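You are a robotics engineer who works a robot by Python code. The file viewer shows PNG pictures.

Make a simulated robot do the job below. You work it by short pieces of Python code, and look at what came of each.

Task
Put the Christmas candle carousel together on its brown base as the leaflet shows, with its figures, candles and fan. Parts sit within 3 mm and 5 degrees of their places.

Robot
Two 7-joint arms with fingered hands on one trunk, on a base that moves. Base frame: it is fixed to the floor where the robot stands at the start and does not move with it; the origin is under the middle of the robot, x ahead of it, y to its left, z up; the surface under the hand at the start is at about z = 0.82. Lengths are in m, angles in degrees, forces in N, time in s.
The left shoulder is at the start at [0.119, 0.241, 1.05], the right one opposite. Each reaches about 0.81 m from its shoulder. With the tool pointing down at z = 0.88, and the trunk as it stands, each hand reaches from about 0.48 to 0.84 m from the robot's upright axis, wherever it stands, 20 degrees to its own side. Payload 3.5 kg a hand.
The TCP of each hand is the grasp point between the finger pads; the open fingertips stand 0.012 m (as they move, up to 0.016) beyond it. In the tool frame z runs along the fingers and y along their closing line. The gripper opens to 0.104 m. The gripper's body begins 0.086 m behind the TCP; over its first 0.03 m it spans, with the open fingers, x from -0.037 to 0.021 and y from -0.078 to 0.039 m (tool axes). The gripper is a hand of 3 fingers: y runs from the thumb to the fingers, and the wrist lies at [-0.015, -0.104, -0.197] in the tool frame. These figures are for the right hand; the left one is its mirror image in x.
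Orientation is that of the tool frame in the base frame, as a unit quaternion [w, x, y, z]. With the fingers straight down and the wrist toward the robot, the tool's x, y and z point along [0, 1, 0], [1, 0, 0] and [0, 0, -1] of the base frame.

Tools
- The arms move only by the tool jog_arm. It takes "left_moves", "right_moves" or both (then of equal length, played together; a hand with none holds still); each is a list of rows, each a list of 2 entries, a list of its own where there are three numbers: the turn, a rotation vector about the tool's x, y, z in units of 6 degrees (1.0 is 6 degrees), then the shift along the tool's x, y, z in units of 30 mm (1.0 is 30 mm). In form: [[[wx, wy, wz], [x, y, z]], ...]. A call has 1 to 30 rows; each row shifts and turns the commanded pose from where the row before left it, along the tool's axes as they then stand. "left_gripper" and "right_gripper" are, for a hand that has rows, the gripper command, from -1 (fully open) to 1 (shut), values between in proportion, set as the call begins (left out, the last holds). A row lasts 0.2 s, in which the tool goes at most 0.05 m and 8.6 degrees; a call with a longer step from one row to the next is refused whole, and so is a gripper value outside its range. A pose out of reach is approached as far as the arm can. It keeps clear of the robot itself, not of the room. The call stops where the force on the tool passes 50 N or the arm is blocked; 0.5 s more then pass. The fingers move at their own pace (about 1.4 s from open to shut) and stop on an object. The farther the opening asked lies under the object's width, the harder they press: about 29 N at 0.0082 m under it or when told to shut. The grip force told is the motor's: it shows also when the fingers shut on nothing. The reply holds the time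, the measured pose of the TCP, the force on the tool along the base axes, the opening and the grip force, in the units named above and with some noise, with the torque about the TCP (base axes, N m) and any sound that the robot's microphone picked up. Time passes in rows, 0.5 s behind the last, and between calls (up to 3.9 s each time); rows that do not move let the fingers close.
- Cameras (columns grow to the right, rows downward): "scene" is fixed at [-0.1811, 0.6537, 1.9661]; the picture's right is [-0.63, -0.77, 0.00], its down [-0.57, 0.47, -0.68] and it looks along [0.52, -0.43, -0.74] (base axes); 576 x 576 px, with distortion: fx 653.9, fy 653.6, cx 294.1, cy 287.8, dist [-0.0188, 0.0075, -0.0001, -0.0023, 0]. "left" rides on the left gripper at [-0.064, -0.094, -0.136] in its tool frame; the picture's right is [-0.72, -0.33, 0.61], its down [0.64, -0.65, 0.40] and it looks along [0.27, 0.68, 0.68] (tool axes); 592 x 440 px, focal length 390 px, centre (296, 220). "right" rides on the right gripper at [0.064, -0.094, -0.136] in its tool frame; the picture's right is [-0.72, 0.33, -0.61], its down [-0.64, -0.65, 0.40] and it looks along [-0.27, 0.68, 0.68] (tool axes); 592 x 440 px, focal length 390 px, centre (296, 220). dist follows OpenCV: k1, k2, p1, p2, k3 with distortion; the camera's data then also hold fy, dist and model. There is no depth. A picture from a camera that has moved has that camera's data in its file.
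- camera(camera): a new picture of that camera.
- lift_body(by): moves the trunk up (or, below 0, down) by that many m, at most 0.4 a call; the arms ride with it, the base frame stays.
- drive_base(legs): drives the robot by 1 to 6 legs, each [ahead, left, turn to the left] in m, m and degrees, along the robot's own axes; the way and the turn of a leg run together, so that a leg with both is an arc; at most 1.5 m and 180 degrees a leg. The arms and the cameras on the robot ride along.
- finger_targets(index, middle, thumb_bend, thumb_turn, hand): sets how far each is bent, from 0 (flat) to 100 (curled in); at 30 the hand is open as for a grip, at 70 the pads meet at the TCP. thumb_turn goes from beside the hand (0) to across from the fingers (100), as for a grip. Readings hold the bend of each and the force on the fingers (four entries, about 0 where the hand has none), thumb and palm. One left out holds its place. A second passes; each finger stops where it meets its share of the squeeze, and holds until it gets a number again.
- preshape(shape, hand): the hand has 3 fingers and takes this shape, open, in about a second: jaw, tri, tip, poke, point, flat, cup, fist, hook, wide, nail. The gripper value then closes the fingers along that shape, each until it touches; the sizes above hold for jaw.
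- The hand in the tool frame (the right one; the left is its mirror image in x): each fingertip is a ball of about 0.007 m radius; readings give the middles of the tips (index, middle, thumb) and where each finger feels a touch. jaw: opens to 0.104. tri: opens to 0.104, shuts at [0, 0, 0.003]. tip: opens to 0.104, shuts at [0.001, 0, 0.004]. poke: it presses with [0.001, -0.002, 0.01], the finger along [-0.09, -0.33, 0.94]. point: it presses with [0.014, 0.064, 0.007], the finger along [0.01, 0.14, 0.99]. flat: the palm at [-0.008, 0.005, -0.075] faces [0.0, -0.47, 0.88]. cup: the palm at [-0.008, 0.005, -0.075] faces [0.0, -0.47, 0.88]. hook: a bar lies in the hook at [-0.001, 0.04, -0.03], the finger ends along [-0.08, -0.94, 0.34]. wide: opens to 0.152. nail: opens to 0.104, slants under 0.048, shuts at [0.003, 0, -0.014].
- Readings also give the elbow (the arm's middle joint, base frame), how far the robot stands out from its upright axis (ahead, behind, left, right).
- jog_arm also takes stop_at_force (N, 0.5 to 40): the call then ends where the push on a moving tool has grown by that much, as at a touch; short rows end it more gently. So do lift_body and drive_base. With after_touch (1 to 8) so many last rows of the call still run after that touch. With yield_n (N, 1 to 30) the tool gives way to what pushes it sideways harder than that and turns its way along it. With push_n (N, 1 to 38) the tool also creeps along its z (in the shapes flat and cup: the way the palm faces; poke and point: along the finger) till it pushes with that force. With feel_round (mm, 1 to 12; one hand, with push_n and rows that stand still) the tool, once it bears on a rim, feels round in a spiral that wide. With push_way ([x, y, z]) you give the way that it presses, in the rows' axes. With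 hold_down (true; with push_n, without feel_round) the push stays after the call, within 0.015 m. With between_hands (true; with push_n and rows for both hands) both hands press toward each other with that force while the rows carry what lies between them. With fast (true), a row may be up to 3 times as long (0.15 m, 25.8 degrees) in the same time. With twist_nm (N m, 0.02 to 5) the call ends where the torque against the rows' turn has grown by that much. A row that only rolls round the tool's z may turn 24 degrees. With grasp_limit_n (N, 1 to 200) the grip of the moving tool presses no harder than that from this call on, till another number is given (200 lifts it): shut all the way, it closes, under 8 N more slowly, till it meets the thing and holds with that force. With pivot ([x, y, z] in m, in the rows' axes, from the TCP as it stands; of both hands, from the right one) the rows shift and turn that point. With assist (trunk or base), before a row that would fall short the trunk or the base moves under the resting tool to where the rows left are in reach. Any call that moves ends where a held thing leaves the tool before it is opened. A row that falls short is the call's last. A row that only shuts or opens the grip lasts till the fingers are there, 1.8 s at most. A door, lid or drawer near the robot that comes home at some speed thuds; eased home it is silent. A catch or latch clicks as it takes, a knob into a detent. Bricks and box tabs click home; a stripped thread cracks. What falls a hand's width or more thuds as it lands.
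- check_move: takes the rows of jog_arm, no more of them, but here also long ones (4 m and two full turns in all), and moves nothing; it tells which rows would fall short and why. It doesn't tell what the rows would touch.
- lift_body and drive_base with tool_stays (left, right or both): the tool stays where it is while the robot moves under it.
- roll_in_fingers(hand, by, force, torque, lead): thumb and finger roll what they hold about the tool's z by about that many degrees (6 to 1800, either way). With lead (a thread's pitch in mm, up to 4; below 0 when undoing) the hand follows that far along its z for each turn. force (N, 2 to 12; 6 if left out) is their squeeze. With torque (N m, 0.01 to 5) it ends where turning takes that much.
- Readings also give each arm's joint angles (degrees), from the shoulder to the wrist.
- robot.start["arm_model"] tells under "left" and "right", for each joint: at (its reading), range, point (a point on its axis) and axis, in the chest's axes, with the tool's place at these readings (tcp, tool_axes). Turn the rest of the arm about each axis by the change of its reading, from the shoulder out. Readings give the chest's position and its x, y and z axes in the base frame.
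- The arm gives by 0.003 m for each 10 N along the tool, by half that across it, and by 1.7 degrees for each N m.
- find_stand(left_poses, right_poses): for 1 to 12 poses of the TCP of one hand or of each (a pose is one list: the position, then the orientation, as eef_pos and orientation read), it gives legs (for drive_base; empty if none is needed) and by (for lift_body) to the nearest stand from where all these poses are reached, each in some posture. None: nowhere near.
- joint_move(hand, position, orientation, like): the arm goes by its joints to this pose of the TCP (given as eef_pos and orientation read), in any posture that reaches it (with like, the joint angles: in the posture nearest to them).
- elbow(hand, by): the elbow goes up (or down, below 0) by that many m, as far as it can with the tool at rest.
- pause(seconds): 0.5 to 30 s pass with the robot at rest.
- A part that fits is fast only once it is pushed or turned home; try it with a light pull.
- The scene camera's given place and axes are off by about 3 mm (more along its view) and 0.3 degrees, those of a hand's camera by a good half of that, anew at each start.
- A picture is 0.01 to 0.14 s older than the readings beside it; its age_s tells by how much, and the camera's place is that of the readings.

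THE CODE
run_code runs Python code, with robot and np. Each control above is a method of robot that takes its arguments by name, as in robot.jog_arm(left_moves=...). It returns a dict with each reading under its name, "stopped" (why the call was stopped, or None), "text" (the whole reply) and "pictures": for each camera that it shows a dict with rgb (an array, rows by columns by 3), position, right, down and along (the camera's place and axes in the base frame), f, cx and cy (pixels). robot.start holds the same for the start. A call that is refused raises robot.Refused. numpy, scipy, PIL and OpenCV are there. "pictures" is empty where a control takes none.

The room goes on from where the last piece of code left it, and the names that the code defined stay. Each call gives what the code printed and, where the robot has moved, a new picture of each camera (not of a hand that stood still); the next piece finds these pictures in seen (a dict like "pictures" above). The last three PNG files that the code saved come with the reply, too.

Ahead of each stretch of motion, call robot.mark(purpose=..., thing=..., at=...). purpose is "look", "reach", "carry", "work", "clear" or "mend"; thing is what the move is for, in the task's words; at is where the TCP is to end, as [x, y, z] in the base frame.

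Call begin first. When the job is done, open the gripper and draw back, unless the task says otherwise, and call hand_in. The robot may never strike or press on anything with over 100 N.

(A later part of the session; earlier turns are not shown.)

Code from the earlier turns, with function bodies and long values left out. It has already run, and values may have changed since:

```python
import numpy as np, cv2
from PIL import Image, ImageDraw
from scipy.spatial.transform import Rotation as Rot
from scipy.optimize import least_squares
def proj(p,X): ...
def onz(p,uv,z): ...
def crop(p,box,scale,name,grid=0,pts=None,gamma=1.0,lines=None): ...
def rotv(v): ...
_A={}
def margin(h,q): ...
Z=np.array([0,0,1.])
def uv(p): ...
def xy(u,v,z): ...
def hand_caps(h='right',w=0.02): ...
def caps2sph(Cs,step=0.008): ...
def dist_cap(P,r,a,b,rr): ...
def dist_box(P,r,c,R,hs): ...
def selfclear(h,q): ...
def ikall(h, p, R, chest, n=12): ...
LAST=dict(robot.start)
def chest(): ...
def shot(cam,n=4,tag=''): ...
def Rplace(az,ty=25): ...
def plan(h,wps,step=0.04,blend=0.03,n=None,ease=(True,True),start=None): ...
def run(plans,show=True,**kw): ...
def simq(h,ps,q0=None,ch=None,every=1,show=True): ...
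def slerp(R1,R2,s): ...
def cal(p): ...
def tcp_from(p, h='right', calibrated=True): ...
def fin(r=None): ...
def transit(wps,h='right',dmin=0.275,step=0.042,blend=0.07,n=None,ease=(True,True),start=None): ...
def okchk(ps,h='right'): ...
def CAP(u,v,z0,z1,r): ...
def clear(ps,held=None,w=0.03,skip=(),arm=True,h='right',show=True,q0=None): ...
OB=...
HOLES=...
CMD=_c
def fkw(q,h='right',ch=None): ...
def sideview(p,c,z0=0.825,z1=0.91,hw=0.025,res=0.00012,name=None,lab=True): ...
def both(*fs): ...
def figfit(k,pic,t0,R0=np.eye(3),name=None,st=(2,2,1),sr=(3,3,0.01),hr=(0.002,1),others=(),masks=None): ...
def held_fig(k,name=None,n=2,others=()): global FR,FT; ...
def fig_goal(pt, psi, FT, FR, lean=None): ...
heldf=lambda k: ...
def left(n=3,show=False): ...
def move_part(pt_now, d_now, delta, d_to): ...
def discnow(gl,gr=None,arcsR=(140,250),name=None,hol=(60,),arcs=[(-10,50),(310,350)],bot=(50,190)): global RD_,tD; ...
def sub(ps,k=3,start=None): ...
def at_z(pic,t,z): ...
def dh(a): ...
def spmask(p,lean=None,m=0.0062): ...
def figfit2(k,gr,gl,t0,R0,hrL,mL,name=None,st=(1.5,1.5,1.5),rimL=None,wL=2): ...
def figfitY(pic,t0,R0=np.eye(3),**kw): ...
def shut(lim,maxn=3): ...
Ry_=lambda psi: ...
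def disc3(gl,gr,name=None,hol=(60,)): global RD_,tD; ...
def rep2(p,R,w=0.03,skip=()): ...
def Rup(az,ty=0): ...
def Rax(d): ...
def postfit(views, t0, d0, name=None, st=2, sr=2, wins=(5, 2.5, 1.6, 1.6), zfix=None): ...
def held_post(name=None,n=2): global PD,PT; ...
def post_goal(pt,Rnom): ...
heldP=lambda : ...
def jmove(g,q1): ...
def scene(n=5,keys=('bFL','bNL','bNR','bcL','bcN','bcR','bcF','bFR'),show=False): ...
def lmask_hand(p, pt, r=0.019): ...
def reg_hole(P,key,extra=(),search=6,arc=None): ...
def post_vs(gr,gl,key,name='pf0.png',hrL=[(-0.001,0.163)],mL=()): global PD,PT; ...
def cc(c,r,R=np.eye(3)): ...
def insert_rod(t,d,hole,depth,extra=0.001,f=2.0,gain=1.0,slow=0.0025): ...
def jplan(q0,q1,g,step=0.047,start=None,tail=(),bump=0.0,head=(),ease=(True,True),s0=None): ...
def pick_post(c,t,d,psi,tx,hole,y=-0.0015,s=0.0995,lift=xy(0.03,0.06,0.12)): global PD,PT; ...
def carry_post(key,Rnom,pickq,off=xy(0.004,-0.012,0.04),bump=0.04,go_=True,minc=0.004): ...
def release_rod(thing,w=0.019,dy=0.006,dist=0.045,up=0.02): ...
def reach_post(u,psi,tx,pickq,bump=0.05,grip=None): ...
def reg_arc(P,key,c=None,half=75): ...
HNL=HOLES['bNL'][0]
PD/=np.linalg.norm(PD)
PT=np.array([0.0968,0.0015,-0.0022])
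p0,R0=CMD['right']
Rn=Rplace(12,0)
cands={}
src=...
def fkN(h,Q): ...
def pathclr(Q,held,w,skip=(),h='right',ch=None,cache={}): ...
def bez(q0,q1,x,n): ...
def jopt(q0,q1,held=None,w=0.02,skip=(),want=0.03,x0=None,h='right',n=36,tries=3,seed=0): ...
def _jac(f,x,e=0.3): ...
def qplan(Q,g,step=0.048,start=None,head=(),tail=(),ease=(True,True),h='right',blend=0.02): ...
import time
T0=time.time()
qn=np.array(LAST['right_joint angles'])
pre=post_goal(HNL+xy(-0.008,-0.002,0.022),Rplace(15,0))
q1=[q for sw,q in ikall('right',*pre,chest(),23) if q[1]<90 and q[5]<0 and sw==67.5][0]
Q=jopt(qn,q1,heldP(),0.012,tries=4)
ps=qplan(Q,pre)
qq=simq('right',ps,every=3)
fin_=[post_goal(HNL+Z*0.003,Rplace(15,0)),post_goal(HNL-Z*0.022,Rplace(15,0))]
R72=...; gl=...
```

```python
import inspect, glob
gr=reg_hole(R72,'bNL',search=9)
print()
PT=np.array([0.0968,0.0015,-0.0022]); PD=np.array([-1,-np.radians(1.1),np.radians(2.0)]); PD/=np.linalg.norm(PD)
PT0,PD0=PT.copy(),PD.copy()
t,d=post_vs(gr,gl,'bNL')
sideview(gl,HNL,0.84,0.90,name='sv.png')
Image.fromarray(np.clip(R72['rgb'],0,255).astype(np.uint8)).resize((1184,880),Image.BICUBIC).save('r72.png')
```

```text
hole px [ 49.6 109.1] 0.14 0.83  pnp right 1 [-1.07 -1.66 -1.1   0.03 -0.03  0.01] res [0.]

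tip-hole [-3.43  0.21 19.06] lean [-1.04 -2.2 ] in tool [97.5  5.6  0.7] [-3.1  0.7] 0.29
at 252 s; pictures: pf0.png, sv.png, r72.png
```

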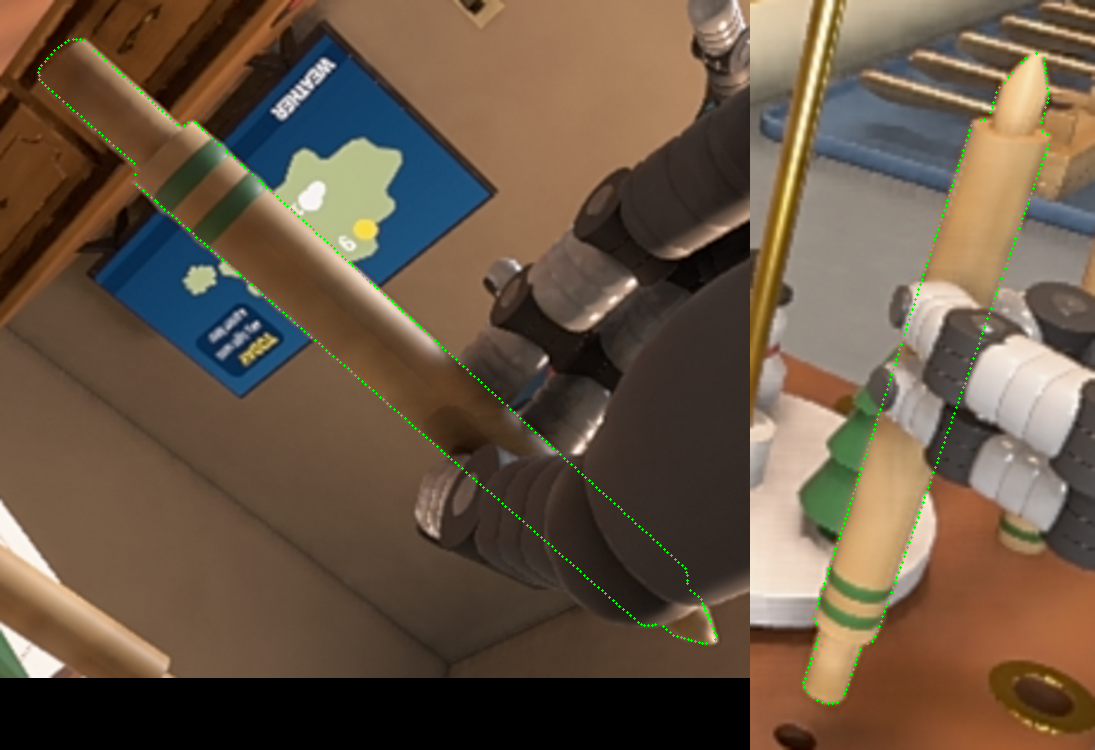

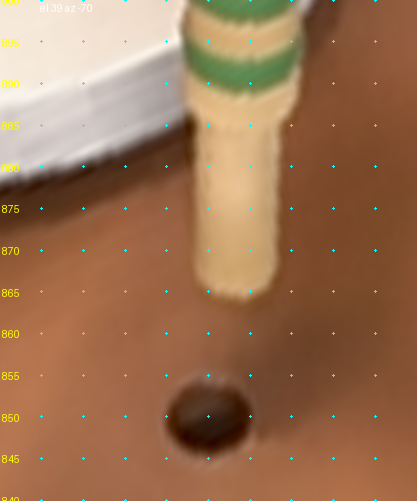

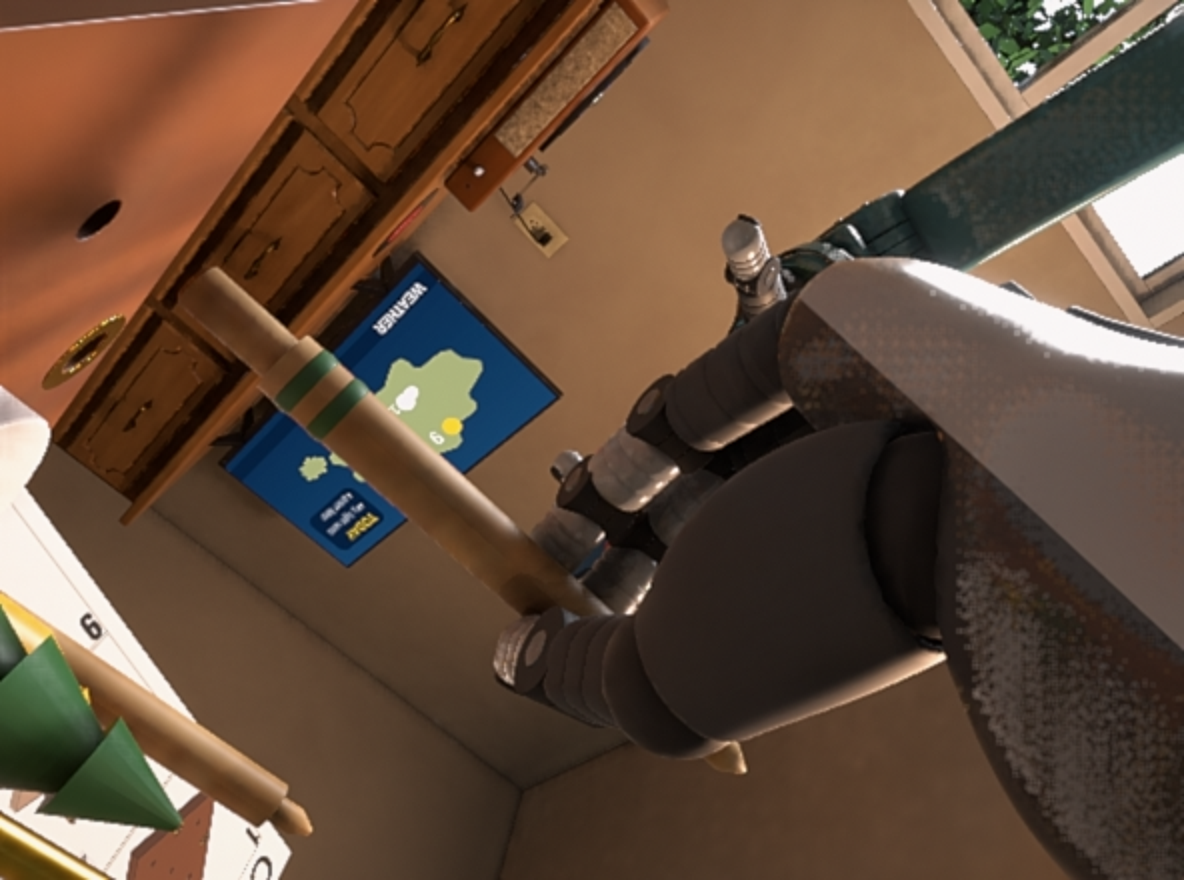

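```python
g=move_part(t,d,HNL+Z*0.003-t,Z)
ps=plan('right',[g],n=4)
print(okchk({'right':ps}) if False else '')
print(uv(g[0]), clear(sub(ps),heldP()) )
r=run({'right':ps},stop_at_force=2.5); fin()
R73=shot('right',2); gl=left(2)
gr=reg_hole(R73,'bNL',search=9); print()
t,d=post_vs(gr,gl,'bNL')
sideview(gl,HNL,0.84,0.90,name='sv.png')
```

```text
clear: held-base 3@11, held-disc2 11@11, held-table 30@11, hand-tree 41@11, hand-table 44@11, hand-base 50@11
[0.3937 0.2316 0.9521] 0.0028744738627632964
t=252.8 stopped=None
  right uv [0.3946 0.2321 0.9516] F [0.1, -0.1, -0.9] M [-0.02, 0.0, 0.01] w 0.008 gf 4.9 q [53.4, 19.2, -98.4, 111.5, -46.9, -68.0, 1.2]
  >> right joints allow a turn about the tool's z of: [110.0, -130.0]
   right n 4 meas-cmd mm [ 1.2  0.  -0.9] deg [ 0.17 -0.04  0.01]
  tips [[0.0059, 0.0128, 0.003], [-0.0111, 0.0107, 0.0039], [0.0008, -0.0126, 0.003]] ff [2.8, 2.8, 0.0, 0.0, 5.7, 0.1] bend [67.0, 67.0, 67.0, 100.0] touch [[0.0056, 0.0072, 0.0025], [-0.0113, 0.0056, 0.0033], [-0.0003, -0.0074, 0.0033]]
   hole px [ 89.9 135.2] 0.09 0.74  pnp right 1 [-1.86  0.02 -0.77  0.   -0.03 -0.01] res [0.]

tip-hole [ 0.88 -1.38  3.16] lean [-0.22  1.08] in tool [97.   3.   0.3] [-1.7  0.7] 0.31
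at 253 s; pictures: scene, right, pf0.png, sv.png
```

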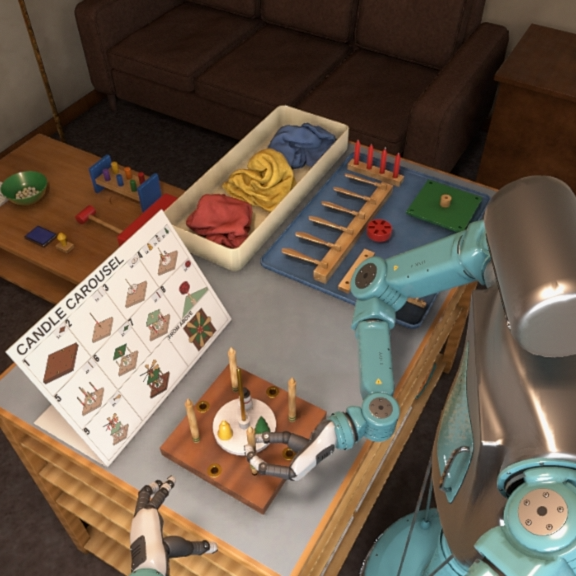

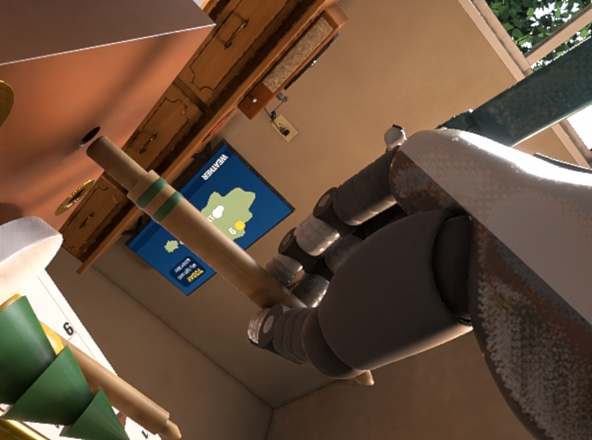

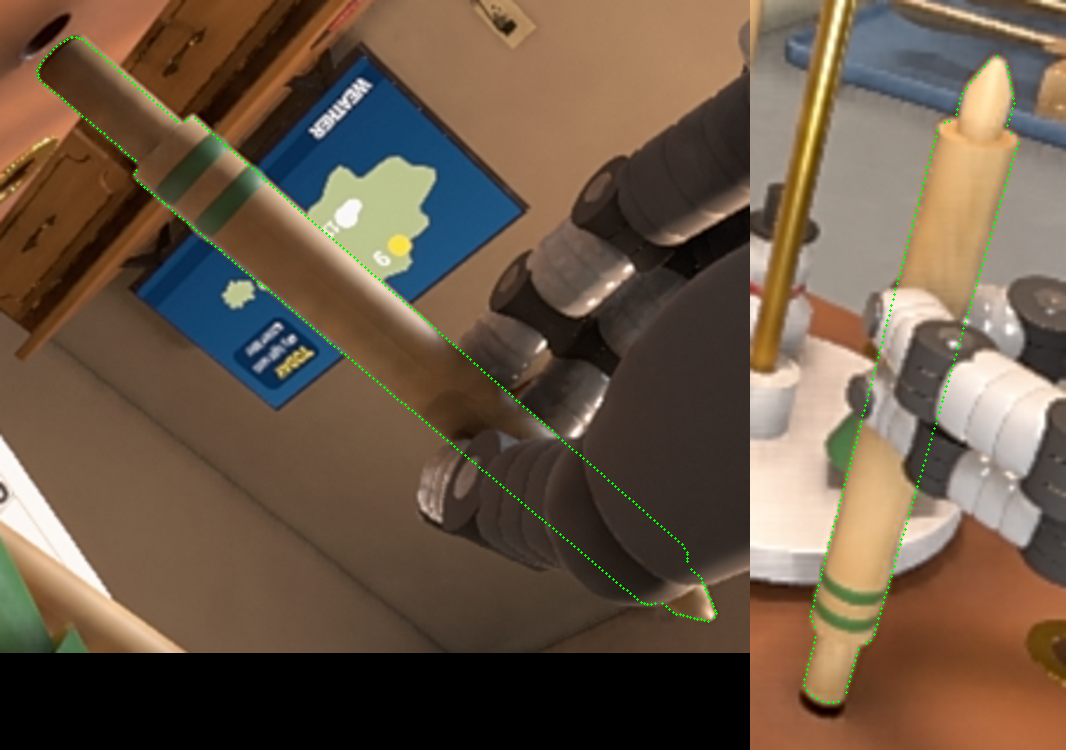

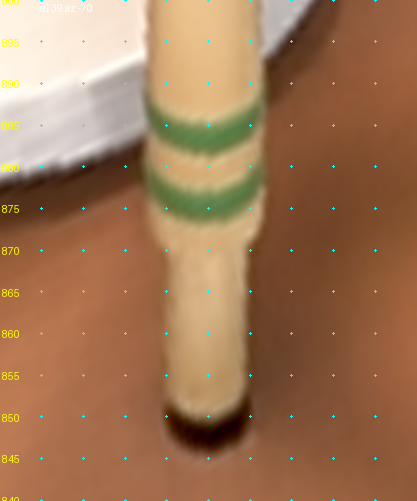

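```python
r=insert_rod(t,d,HNL,0.0215,extra=0.0008)
gl=left(2); R74=shot('right',2)
sideview(gl,HNL,0.84,0.90,name='sv.png')
```

```text
t=255.8 stopped=None
  right uv [0.3945 0.2319 0.9264] F [-0.3, 0.2, 0.9] M [0.03, 0.0, 0.01] w 0.0079 gf 5.2 q [51.6, 18.7, -100.1, 107.0, -51.1, -66.7, 6.2]
  >> right joints allow a turn about the tool's z of: [100.0, -130.0]
   right n 14 meas-cmd mm [0.8 0.7 0.3] deg [-0.28  0.07  0.15]
  tips [[0.0059, 0.0128, 0.003], [-0.0111, 0.0107, 0.0039], [-0.0004, -0.0133, 0.0028]] ff [2.8, 2.9, 0.0, 0.1, 5.7, 0.0] bend [67.0, 67.0, 67.0, 100.0] touch [[0.0067, 0.0069, 0.0027], [-0.0117, 0.0055, 0.0028], [-0.0008, -0.0067, 0.0019]]
at 256 s; pictures: scene, right, sv.png
```

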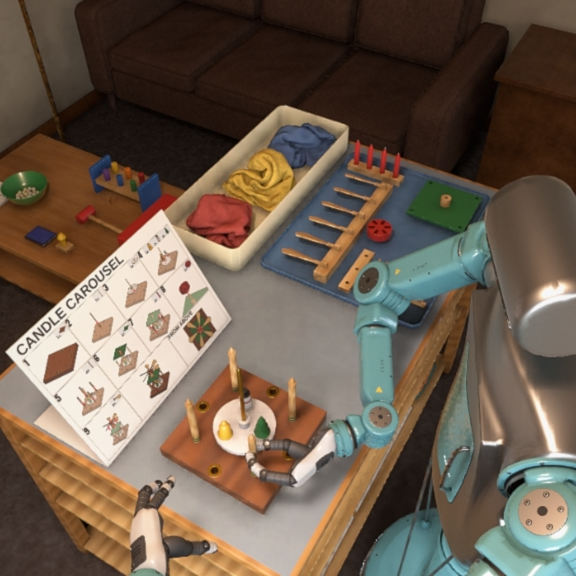

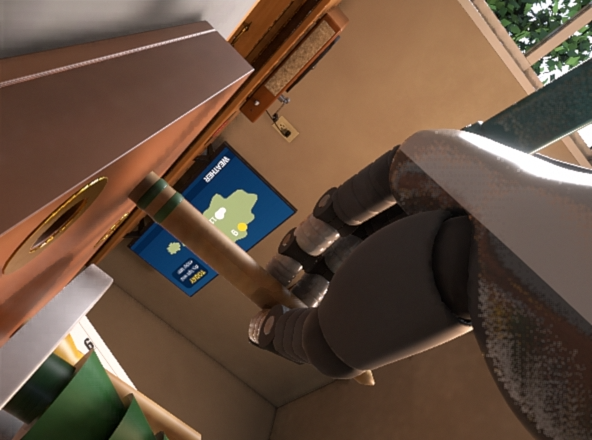

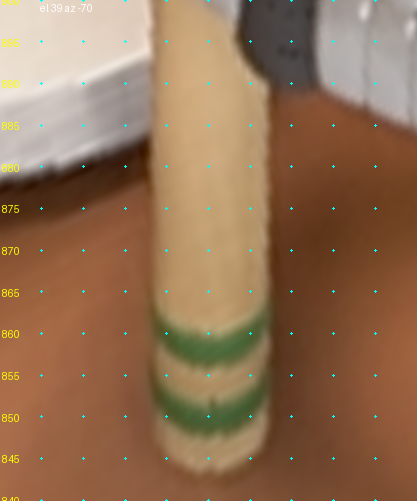

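```python
r=release_rod('post')
hu,hv=uv(HNL)[:2]
OB['pNL']=CAP(hu,hv,0.85,0.992,0.007)
gl=left(3); S=scene(4)
Image.fromarray(np.clip(gl['rgb'],0,255).astype(np.uint8)).resize((1184,880),Image.BICUBIC).save('gl.png')
crop(S,(0,200,240,470),4.2,'leaf.png')
crop(S,(330,130,500,260),6,'roof.png')
```

```text
t=258.1 stopped=None
  right uv [0.3498 0.2245 0.9455] F [0.5, 0.4, 0.7] M [0.0, 0.02, 0.0] w 0.019 gf 0.0 q [48.3, 16.9, -100.6, 114.1, -51.5, -72.9, -1.2]
  >> right joints allow a turn about the tool's z of: [100.0, -20.0]
   right n 5 meas-cmd mm [ 0.6 -0.4 -0.2] deg [-0.19  0.26  0.09]
  tips [[0.0064, 0.0157, 0.0038], [-0.0103, 0.0162, 0.003], [-0.0002, -0.0185, 0.0036]] ff [0.1, 0.0, 0.0, 0.0, 0.0, 0.0] bend [64.0, 63.0, 63.0, 100.0] touch None
at 258 s; pictures: scene, right, gl.png, leaf.png, roof.png
```

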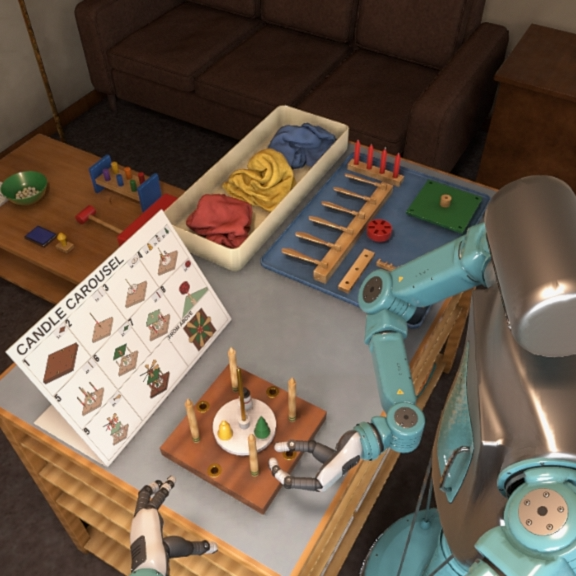

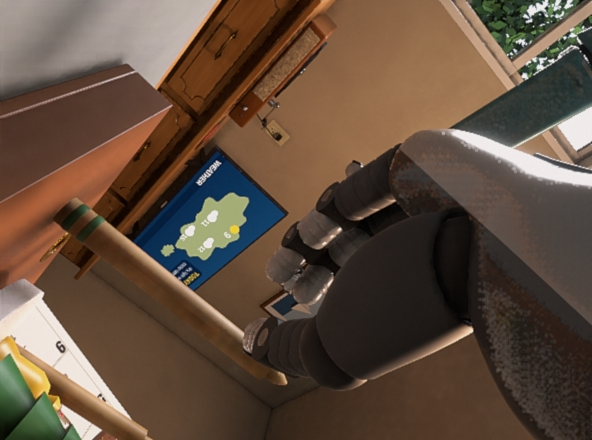

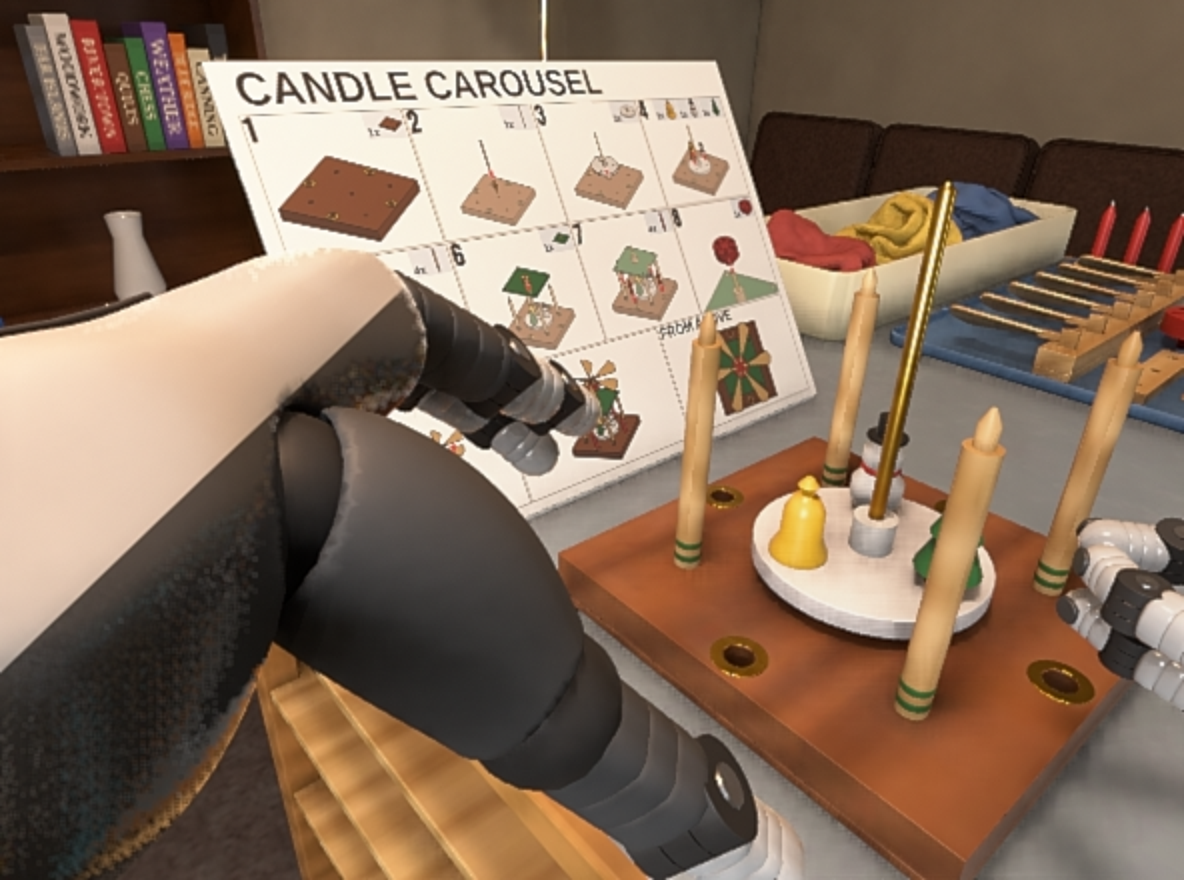

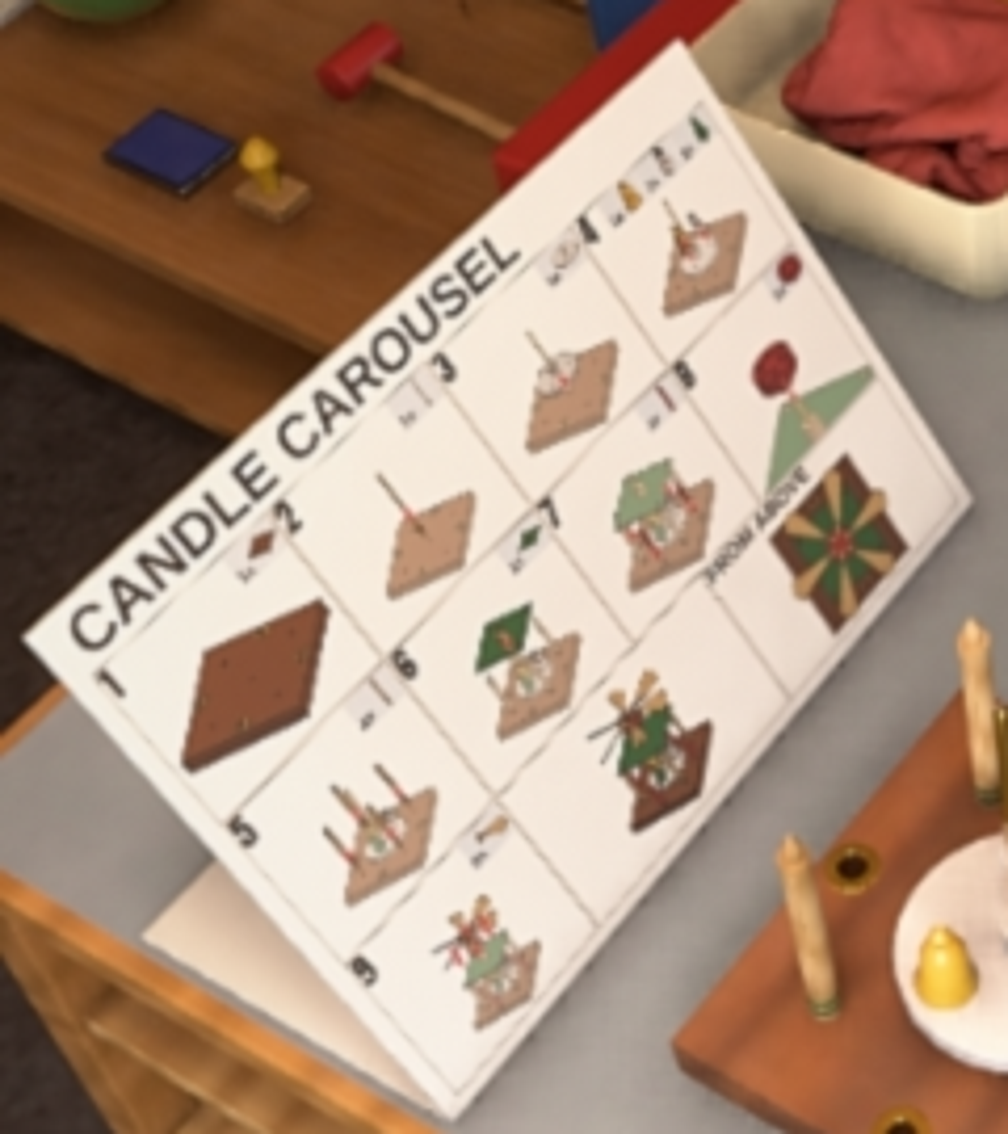

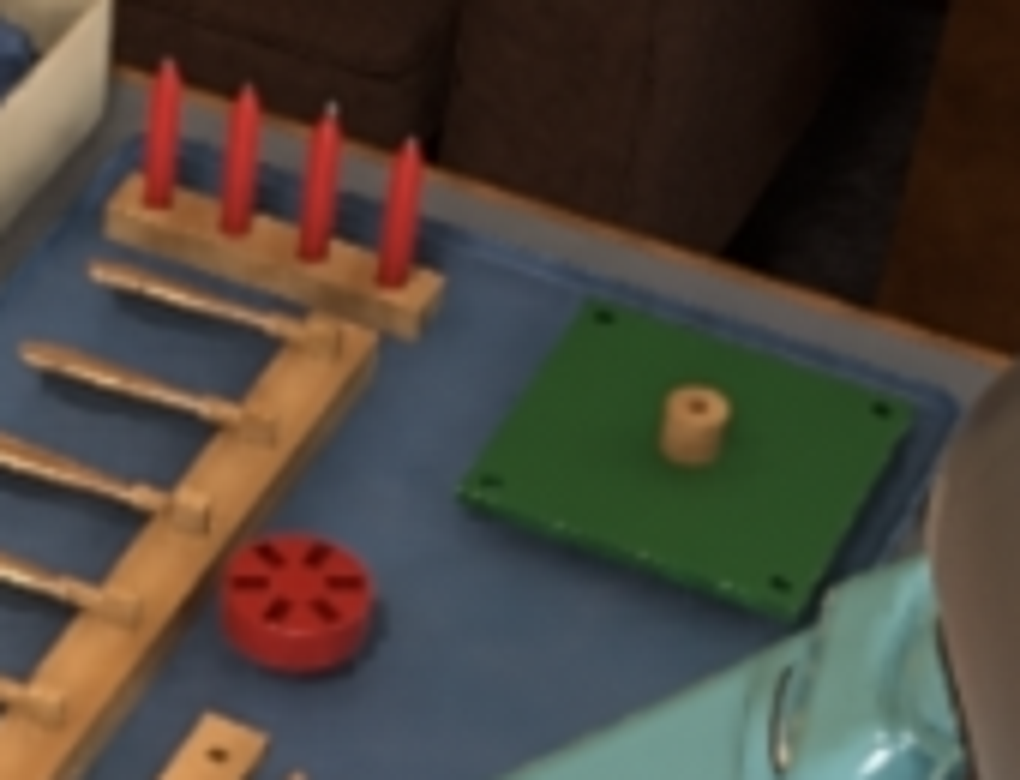

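```python
import re
src={f:open(f).read() for f in sorted(glob.glob('lib*.py'),key=lambda s:int(re.sub(r'\D','',s) or 1))}
def showsrc(*names):
    for n in names:
        last=None
        for f,s in src.items():
            for m in re.finditer(r'^def '+n+r'\(.*?(?=^\S)',s+'\n#',re.S|re.M): last=(f,m.group(0))
        print('#',last[0] if last else None); print(last[1] if last else n+' not found')
showsrc('findhole','pnp','edgefit','lathe','model','circle_pts','seg_pts','tool','ikall','jopt','qplan','clear','plan','transit','okchk','simq','run','cal','reg','ortho','crop','tile')
```

```text
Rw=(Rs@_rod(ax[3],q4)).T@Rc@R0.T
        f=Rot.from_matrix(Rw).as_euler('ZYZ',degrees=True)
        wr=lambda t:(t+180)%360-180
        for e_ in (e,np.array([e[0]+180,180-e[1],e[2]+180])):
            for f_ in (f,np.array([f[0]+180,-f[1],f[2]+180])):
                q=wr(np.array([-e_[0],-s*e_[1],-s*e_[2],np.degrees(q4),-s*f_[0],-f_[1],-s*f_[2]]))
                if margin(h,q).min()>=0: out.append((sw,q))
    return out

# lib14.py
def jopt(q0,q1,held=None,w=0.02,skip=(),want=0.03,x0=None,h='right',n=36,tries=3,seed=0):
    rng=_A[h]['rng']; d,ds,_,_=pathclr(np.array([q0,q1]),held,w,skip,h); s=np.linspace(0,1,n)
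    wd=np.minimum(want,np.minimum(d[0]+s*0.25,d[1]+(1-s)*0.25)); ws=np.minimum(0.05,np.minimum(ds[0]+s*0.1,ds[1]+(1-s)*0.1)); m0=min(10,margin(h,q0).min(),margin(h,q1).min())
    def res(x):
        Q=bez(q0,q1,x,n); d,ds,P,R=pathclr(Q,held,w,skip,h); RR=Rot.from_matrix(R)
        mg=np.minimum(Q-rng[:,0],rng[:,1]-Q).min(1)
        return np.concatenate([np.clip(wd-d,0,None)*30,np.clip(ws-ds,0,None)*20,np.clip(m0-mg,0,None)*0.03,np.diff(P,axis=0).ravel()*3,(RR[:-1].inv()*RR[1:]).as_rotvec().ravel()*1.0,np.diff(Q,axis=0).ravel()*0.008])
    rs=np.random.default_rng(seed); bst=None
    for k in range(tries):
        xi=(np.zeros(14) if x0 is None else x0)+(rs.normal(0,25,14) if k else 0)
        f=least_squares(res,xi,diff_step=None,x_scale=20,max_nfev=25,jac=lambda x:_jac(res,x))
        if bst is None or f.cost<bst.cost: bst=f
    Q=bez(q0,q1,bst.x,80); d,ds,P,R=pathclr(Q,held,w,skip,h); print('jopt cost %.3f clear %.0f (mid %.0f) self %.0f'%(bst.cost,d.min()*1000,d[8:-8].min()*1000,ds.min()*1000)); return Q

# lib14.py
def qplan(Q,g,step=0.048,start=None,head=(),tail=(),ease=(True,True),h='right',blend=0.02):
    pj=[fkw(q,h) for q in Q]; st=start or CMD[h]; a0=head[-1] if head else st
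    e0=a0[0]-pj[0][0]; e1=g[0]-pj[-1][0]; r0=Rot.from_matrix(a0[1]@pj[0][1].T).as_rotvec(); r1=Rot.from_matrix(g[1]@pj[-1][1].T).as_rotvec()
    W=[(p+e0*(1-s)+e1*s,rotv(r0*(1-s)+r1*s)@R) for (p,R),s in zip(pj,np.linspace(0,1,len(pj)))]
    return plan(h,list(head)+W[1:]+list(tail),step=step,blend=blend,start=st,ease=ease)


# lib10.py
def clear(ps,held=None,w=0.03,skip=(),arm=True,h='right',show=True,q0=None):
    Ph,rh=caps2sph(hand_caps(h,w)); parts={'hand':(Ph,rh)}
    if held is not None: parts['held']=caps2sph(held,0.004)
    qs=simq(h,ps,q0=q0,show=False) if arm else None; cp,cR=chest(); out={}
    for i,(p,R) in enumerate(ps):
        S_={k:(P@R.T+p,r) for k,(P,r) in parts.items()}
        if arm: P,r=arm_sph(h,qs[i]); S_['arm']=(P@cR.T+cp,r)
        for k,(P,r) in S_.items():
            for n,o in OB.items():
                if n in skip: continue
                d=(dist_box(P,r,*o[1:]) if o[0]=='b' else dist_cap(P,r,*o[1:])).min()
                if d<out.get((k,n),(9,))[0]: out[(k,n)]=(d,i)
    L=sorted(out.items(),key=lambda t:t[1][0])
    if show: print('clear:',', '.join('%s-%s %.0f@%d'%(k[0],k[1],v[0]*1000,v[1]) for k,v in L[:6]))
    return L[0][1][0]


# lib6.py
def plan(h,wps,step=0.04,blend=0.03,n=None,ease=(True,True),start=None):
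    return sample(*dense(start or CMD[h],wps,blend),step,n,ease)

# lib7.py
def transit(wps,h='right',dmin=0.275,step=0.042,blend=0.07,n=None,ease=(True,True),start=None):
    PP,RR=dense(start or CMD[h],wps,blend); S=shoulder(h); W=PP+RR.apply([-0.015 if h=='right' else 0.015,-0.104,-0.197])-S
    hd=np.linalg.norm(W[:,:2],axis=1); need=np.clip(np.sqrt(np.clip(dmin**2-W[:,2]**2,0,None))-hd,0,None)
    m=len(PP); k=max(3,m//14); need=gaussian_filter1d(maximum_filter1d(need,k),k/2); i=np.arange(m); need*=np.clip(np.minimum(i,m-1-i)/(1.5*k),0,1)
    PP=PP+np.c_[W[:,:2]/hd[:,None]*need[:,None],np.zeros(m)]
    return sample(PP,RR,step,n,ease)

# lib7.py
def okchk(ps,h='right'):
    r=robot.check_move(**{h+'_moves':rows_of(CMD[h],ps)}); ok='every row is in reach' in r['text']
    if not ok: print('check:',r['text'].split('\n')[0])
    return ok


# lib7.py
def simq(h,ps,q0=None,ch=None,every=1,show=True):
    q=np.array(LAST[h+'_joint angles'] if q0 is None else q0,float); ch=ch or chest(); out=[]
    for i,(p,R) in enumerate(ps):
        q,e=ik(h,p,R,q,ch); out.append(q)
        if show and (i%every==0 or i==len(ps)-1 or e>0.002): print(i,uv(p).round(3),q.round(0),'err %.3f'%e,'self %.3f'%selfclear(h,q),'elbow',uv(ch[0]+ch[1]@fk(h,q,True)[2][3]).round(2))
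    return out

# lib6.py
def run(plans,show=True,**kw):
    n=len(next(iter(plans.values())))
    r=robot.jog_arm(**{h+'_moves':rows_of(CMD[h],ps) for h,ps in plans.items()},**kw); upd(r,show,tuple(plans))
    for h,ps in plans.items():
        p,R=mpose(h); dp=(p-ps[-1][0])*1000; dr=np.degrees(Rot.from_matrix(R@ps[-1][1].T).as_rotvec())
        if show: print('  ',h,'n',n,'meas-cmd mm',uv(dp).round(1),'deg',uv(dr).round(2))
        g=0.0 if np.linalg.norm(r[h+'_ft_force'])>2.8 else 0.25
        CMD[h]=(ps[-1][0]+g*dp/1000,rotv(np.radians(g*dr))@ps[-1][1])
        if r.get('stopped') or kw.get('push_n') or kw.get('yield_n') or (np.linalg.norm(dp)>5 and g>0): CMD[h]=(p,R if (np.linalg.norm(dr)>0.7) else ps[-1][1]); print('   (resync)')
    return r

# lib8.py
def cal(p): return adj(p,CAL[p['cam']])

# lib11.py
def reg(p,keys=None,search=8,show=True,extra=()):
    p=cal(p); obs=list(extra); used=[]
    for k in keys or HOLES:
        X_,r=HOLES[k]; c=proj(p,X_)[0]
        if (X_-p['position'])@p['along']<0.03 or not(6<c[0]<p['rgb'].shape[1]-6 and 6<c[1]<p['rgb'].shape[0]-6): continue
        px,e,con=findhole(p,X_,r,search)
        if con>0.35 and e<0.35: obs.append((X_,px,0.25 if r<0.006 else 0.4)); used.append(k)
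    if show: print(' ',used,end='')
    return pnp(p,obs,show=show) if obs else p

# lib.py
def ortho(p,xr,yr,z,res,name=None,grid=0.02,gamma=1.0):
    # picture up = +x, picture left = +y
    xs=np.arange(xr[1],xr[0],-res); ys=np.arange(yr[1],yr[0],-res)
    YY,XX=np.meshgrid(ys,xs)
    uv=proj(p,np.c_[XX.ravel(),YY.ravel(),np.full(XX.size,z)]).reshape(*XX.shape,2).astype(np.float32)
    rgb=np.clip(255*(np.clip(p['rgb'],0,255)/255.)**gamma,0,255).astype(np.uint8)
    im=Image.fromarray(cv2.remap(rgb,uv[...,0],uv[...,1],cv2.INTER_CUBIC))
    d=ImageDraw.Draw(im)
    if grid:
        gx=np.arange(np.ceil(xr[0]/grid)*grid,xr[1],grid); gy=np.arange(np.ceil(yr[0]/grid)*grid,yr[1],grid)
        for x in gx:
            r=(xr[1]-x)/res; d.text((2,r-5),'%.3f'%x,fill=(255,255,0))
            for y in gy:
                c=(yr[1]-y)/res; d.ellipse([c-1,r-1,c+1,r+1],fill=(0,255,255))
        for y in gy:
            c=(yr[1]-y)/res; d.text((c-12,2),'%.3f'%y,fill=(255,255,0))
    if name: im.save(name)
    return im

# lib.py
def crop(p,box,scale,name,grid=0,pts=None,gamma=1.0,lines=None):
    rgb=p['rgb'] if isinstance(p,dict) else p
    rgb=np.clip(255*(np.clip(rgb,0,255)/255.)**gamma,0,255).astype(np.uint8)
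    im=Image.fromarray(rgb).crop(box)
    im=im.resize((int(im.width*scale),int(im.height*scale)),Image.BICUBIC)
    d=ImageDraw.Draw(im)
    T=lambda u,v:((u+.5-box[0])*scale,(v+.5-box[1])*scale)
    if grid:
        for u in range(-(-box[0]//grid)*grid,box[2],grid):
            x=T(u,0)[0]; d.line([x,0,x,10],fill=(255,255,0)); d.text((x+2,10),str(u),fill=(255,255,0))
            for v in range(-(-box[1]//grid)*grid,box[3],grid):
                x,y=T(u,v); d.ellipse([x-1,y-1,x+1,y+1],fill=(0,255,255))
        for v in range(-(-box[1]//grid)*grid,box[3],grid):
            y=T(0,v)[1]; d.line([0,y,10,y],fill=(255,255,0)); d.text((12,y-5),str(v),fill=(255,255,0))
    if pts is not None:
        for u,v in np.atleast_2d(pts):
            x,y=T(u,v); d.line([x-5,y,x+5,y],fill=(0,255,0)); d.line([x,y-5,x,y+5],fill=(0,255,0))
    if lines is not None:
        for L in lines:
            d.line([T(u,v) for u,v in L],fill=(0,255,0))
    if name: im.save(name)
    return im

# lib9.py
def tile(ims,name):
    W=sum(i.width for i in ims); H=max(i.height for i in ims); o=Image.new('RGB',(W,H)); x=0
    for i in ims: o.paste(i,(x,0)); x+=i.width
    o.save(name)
at 258 s; pictures: none, as the robot has not moved
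```

```python
showsrc('findhole','pnp','edgefit','lathe','model','circle_pts','seg_pts','tool','hand_caps','Rplace','Rup','leg_to')
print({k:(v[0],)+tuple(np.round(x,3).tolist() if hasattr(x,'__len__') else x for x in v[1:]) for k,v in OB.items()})
```

```text
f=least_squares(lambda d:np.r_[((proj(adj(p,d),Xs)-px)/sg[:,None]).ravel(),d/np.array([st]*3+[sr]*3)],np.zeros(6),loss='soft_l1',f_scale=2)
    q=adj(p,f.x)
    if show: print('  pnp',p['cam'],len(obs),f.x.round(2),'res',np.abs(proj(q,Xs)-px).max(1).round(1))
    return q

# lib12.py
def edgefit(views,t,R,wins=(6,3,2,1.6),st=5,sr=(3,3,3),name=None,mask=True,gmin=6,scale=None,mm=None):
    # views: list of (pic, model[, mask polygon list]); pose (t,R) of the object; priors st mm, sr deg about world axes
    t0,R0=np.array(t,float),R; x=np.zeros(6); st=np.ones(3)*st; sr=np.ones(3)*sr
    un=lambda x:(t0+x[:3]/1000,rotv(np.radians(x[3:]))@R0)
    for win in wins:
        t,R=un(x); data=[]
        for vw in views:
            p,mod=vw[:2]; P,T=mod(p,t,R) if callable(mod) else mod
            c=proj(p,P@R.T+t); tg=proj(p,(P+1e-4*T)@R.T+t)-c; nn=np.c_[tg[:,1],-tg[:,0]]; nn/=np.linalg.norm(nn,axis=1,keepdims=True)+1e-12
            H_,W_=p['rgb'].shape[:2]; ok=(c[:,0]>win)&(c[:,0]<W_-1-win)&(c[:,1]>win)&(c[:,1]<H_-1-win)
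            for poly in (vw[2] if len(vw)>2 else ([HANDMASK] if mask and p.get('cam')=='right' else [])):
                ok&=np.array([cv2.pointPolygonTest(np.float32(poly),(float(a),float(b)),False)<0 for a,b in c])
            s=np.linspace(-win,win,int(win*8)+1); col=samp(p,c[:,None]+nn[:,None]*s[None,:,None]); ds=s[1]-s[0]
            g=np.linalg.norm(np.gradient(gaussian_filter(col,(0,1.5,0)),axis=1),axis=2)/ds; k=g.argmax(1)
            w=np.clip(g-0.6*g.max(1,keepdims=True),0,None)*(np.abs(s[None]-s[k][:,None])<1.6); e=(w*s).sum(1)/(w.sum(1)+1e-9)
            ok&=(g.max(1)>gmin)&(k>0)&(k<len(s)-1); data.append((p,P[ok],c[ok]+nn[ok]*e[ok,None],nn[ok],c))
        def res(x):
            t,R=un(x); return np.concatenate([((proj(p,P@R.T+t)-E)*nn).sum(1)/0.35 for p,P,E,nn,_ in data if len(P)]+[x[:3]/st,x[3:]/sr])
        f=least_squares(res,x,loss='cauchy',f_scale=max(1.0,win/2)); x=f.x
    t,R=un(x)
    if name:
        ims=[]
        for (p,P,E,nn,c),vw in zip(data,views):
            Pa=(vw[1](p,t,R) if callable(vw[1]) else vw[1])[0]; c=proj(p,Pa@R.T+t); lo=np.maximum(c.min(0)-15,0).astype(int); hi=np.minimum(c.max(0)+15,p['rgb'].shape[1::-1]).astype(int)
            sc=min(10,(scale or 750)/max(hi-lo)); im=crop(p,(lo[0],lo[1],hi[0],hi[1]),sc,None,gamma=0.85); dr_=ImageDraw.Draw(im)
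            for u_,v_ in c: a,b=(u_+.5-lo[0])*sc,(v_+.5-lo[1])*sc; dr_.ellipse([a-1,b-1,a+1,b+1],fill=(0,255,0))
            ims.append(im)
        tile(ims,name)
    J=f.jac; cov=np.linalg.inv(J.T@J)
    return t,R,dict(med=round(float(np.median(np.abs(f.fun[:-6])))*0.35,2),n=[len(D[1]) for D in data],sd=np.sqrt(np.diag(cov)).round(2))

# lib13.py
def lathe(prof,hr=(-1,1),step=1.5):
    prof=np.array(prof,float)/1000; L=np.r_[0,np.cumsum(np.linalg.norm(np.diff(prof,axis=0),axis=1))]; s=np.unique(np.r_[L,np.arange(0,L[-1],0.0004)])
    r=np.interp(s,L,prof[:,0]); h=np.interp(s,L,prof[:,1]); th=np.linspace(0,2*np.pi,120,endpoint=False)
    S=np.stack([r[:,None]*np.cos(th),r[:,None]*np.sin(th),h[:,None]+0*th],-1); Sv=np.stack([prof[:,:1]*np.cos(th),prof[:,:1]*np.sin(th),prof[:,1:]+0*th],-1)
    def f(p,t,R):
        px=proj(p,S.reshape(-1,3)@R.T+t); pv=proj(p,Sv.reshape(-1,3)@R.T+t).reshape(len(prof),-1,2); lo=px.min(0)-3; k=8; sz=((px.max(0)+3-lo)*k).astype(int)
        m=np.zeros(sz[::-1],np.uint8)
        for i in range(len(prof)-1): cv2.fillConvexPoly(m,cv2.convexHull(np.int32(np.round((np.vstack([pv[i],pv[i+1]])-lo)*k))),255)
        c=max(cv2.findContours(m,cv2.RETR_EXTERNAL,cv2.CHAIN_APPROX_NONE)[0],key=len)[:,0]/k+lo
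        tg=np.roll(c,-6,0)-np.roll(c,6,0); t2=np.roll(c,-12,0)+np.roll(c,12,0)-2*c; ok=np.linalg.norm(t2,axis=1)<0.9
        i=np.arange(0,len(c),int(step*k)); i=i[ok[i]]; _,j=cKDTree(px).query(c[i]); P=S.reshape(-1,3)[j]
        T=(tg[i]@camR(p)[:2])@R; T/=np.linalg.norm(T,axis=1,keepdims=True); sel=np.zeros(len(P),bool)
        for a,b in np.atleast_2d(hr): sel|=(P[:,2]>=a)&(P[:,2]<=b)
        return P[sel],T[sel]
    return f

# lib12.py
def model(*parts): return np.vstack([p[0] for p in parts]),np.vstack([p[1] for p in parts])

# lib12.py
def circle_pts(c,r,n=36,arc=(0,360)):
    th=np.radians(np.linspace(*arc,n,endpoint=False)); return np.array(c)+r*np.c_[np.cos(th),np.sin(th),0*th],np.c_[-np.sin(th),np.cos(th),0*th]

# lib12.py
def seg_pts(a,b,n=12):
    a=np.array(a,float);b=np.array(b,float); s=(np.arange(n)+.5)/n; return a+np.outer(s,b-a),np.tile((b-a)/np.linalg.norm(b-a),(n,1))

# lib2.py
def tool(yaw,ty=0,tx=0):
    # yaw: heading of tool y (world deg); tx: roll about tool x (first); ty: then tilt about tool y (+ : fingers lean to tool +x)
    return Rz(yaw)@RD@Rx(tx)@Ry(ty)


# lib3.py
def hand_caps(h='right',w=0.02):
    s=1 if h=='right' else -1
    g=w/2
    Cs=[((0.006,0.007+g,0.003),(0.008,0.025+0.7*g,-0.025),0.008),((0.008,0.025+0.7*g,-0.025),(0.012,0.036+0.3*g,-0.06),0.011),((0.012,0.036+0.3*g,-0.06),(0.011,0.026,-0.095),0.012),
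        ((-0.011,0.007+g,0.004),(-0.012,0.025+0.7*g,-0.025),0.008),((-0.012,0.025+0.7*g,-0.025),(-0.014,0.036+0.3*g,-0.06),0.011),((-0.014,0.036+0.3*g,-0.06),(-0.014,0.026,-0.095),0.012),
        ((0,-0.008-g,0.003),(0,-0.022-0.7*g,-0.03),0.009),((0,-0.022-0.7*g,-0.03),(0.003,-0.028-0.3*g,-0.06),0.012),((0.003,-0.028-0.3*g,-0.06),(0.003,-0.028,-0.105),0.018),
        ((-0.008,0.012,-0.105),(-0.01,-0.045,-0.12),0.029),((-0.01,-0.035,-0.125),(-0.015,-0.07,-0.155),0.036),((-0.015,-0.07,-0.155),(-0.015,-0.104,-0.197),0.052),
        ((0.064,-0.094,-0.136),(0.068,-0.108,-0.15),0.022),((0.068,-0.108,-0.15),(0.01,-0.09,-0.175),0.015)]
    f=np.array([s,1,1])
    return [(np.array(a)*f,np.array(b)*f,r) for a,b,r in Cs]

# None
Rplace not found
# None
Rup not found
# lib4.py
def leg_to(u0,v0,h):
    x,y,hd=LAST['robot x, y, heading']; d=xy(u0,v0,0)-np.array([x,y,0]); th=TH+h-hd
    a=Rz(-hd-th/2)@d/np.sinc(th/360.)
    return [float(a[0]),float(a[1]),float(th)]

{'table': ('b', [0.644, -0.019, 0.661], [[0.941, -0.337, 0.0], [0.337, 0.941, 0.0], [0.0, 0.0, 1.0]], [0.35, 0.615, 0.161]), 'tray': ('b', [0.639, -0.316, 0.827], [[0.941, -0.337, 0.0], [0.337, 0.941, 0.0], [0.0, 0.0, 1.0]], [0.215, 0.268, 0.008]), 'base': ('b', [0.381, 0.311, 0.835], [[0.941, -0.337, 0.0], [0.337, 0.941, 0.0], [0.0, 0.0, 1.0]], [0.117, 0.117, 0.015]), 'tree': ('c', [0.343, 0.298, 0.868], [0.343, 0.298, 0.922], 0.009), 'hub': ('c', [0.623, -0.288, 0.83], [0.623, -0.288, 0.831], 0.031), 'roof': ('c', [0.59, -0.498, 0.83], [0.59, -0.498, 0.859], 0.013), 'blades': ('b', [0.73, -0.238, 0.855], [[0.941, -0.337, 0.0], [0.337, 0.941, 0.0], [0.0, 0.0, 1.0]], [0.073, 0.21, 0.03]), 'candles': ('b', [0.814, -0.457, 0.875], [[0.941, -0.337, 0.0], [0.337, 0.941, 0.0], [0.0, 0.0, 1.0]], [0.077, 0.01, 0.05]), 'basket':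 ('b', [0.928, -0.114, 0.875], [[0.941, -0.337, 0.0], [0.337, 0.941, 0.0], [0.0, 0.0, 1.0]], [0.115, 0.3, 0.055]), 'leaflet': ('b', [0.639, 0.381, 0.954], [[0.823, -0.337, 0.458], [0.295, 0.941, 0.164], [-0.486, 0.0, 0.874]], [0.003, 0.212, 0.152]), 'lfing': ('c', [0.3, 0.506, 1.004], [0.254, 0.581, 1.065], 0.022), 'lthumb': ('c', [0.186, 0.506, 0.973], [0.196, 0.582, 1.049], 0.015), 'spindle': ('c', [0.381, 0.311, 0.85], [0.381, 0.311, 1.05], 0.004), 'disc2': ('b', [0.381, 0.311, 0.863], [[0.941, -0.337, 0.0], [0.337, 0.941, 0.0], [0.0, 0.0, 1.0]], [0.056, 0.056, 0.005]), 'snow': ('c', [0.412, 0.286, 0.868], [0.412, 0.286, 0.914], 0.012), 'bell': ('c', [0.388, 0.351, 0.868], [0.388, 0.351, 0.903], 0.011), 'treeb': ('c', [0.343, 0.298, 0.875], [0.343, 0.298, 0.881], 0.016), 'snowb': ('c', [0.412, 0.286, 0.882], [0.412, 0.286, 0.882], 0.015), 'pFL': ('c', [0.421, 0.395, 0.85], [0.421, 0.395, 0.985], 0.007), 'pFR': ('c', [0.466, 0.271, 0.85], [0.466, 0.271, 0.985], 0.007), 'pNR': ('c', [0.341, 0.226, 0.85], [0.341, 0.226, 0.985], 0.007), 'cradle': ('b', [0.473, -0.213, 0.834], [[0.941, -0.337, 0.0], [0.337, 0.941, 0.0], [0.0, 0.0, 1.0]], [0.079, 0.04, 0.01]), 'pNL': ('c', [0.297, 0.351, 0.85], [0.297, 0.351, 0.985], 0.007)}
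at 258 s; pictures: none, as the robot has not moved
```

```python
S=scene(8)
box=(330,130); sc=6
pxs=np.array([(603,317),(881,409),(779,582),(488,481),(696,405)])/sc+np.array(box)-0.5
for z in (0.836,0.840,0.844):
    P4=np.array([uv(onz(S,p_,z)) for p_ in pxs[:4]]); 
    print(z,P4[:,:2].round(4).tolist(),[round(np.linalg.norm(P4[i]-P4[(i+1)%4]),4) for i in range(4)],P4.mean(0).round(4))
# which earlier right pictures show the roof?
c=xy(0.387,-0.668,0.844)
for k,vv in list(globals().items()):
    if isinstance(vv,dict) and 'rgb' in vv and vv.get('cam')=='right':
        if (c-vv['position'])@vv['along']>0.03:
            q=proj(vv,c)[0]
            if -50<q[0]<640 and -50<q[1]<490: print(k,q.round(0),np.linalg.norm(c-vv['position']).round(2),uv(vv['position']).round(2))
```

```text
0.836 [[0.4585, -0.7445], [0.3256, -0.7481], [0.323, -0.6153], [0.457, -0.6114]] [np.float64(0.1329), np.float64(0.1328), np.float64(0.134), np.float64(0.1331)] [ 0.391  -0.6798  0.836 ]
0.84 [[0.457, -0.7395], [0.3247, -0.7431], [0.3221, -0.6108], [0.4556, -0.6069]] [np.float64(0.1324), np.float64(0.1323), np.float64(0.1336), np.float64(0.1326)] [ 0.3898 -0.675   0.84  ]
0.844 [[0.4556, -0.7344], [0.3237, -0.738], [0.3211, -0.6062], [0.4541, -0.6023]] [np.float64(0.1319), np.float64(0.1319), np.float64(0.1331), np.float64(0.1321)] [ 0.3886 -0.6702  0.844 ]
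Rd [538. 474.] 0.44 [ 0.18 -0.31  1.  ]
R4 [580. 450.] 0.41 [ 0.16 -0.41  1.07]
Ra [597. 459.] 0.42 [ 0.18 -0.31  0.95]
Rb [598. 459.] 0.42 [ 0.18 -0.31  0.95]
cb [598. 460.] 0.42 [ 0.18 -0.32  0.95]
Rc [597. 460.] 0.42 [ 0.18 -0.31  0.95]
at 258 s; pictures: none, as the robot has not moved
```

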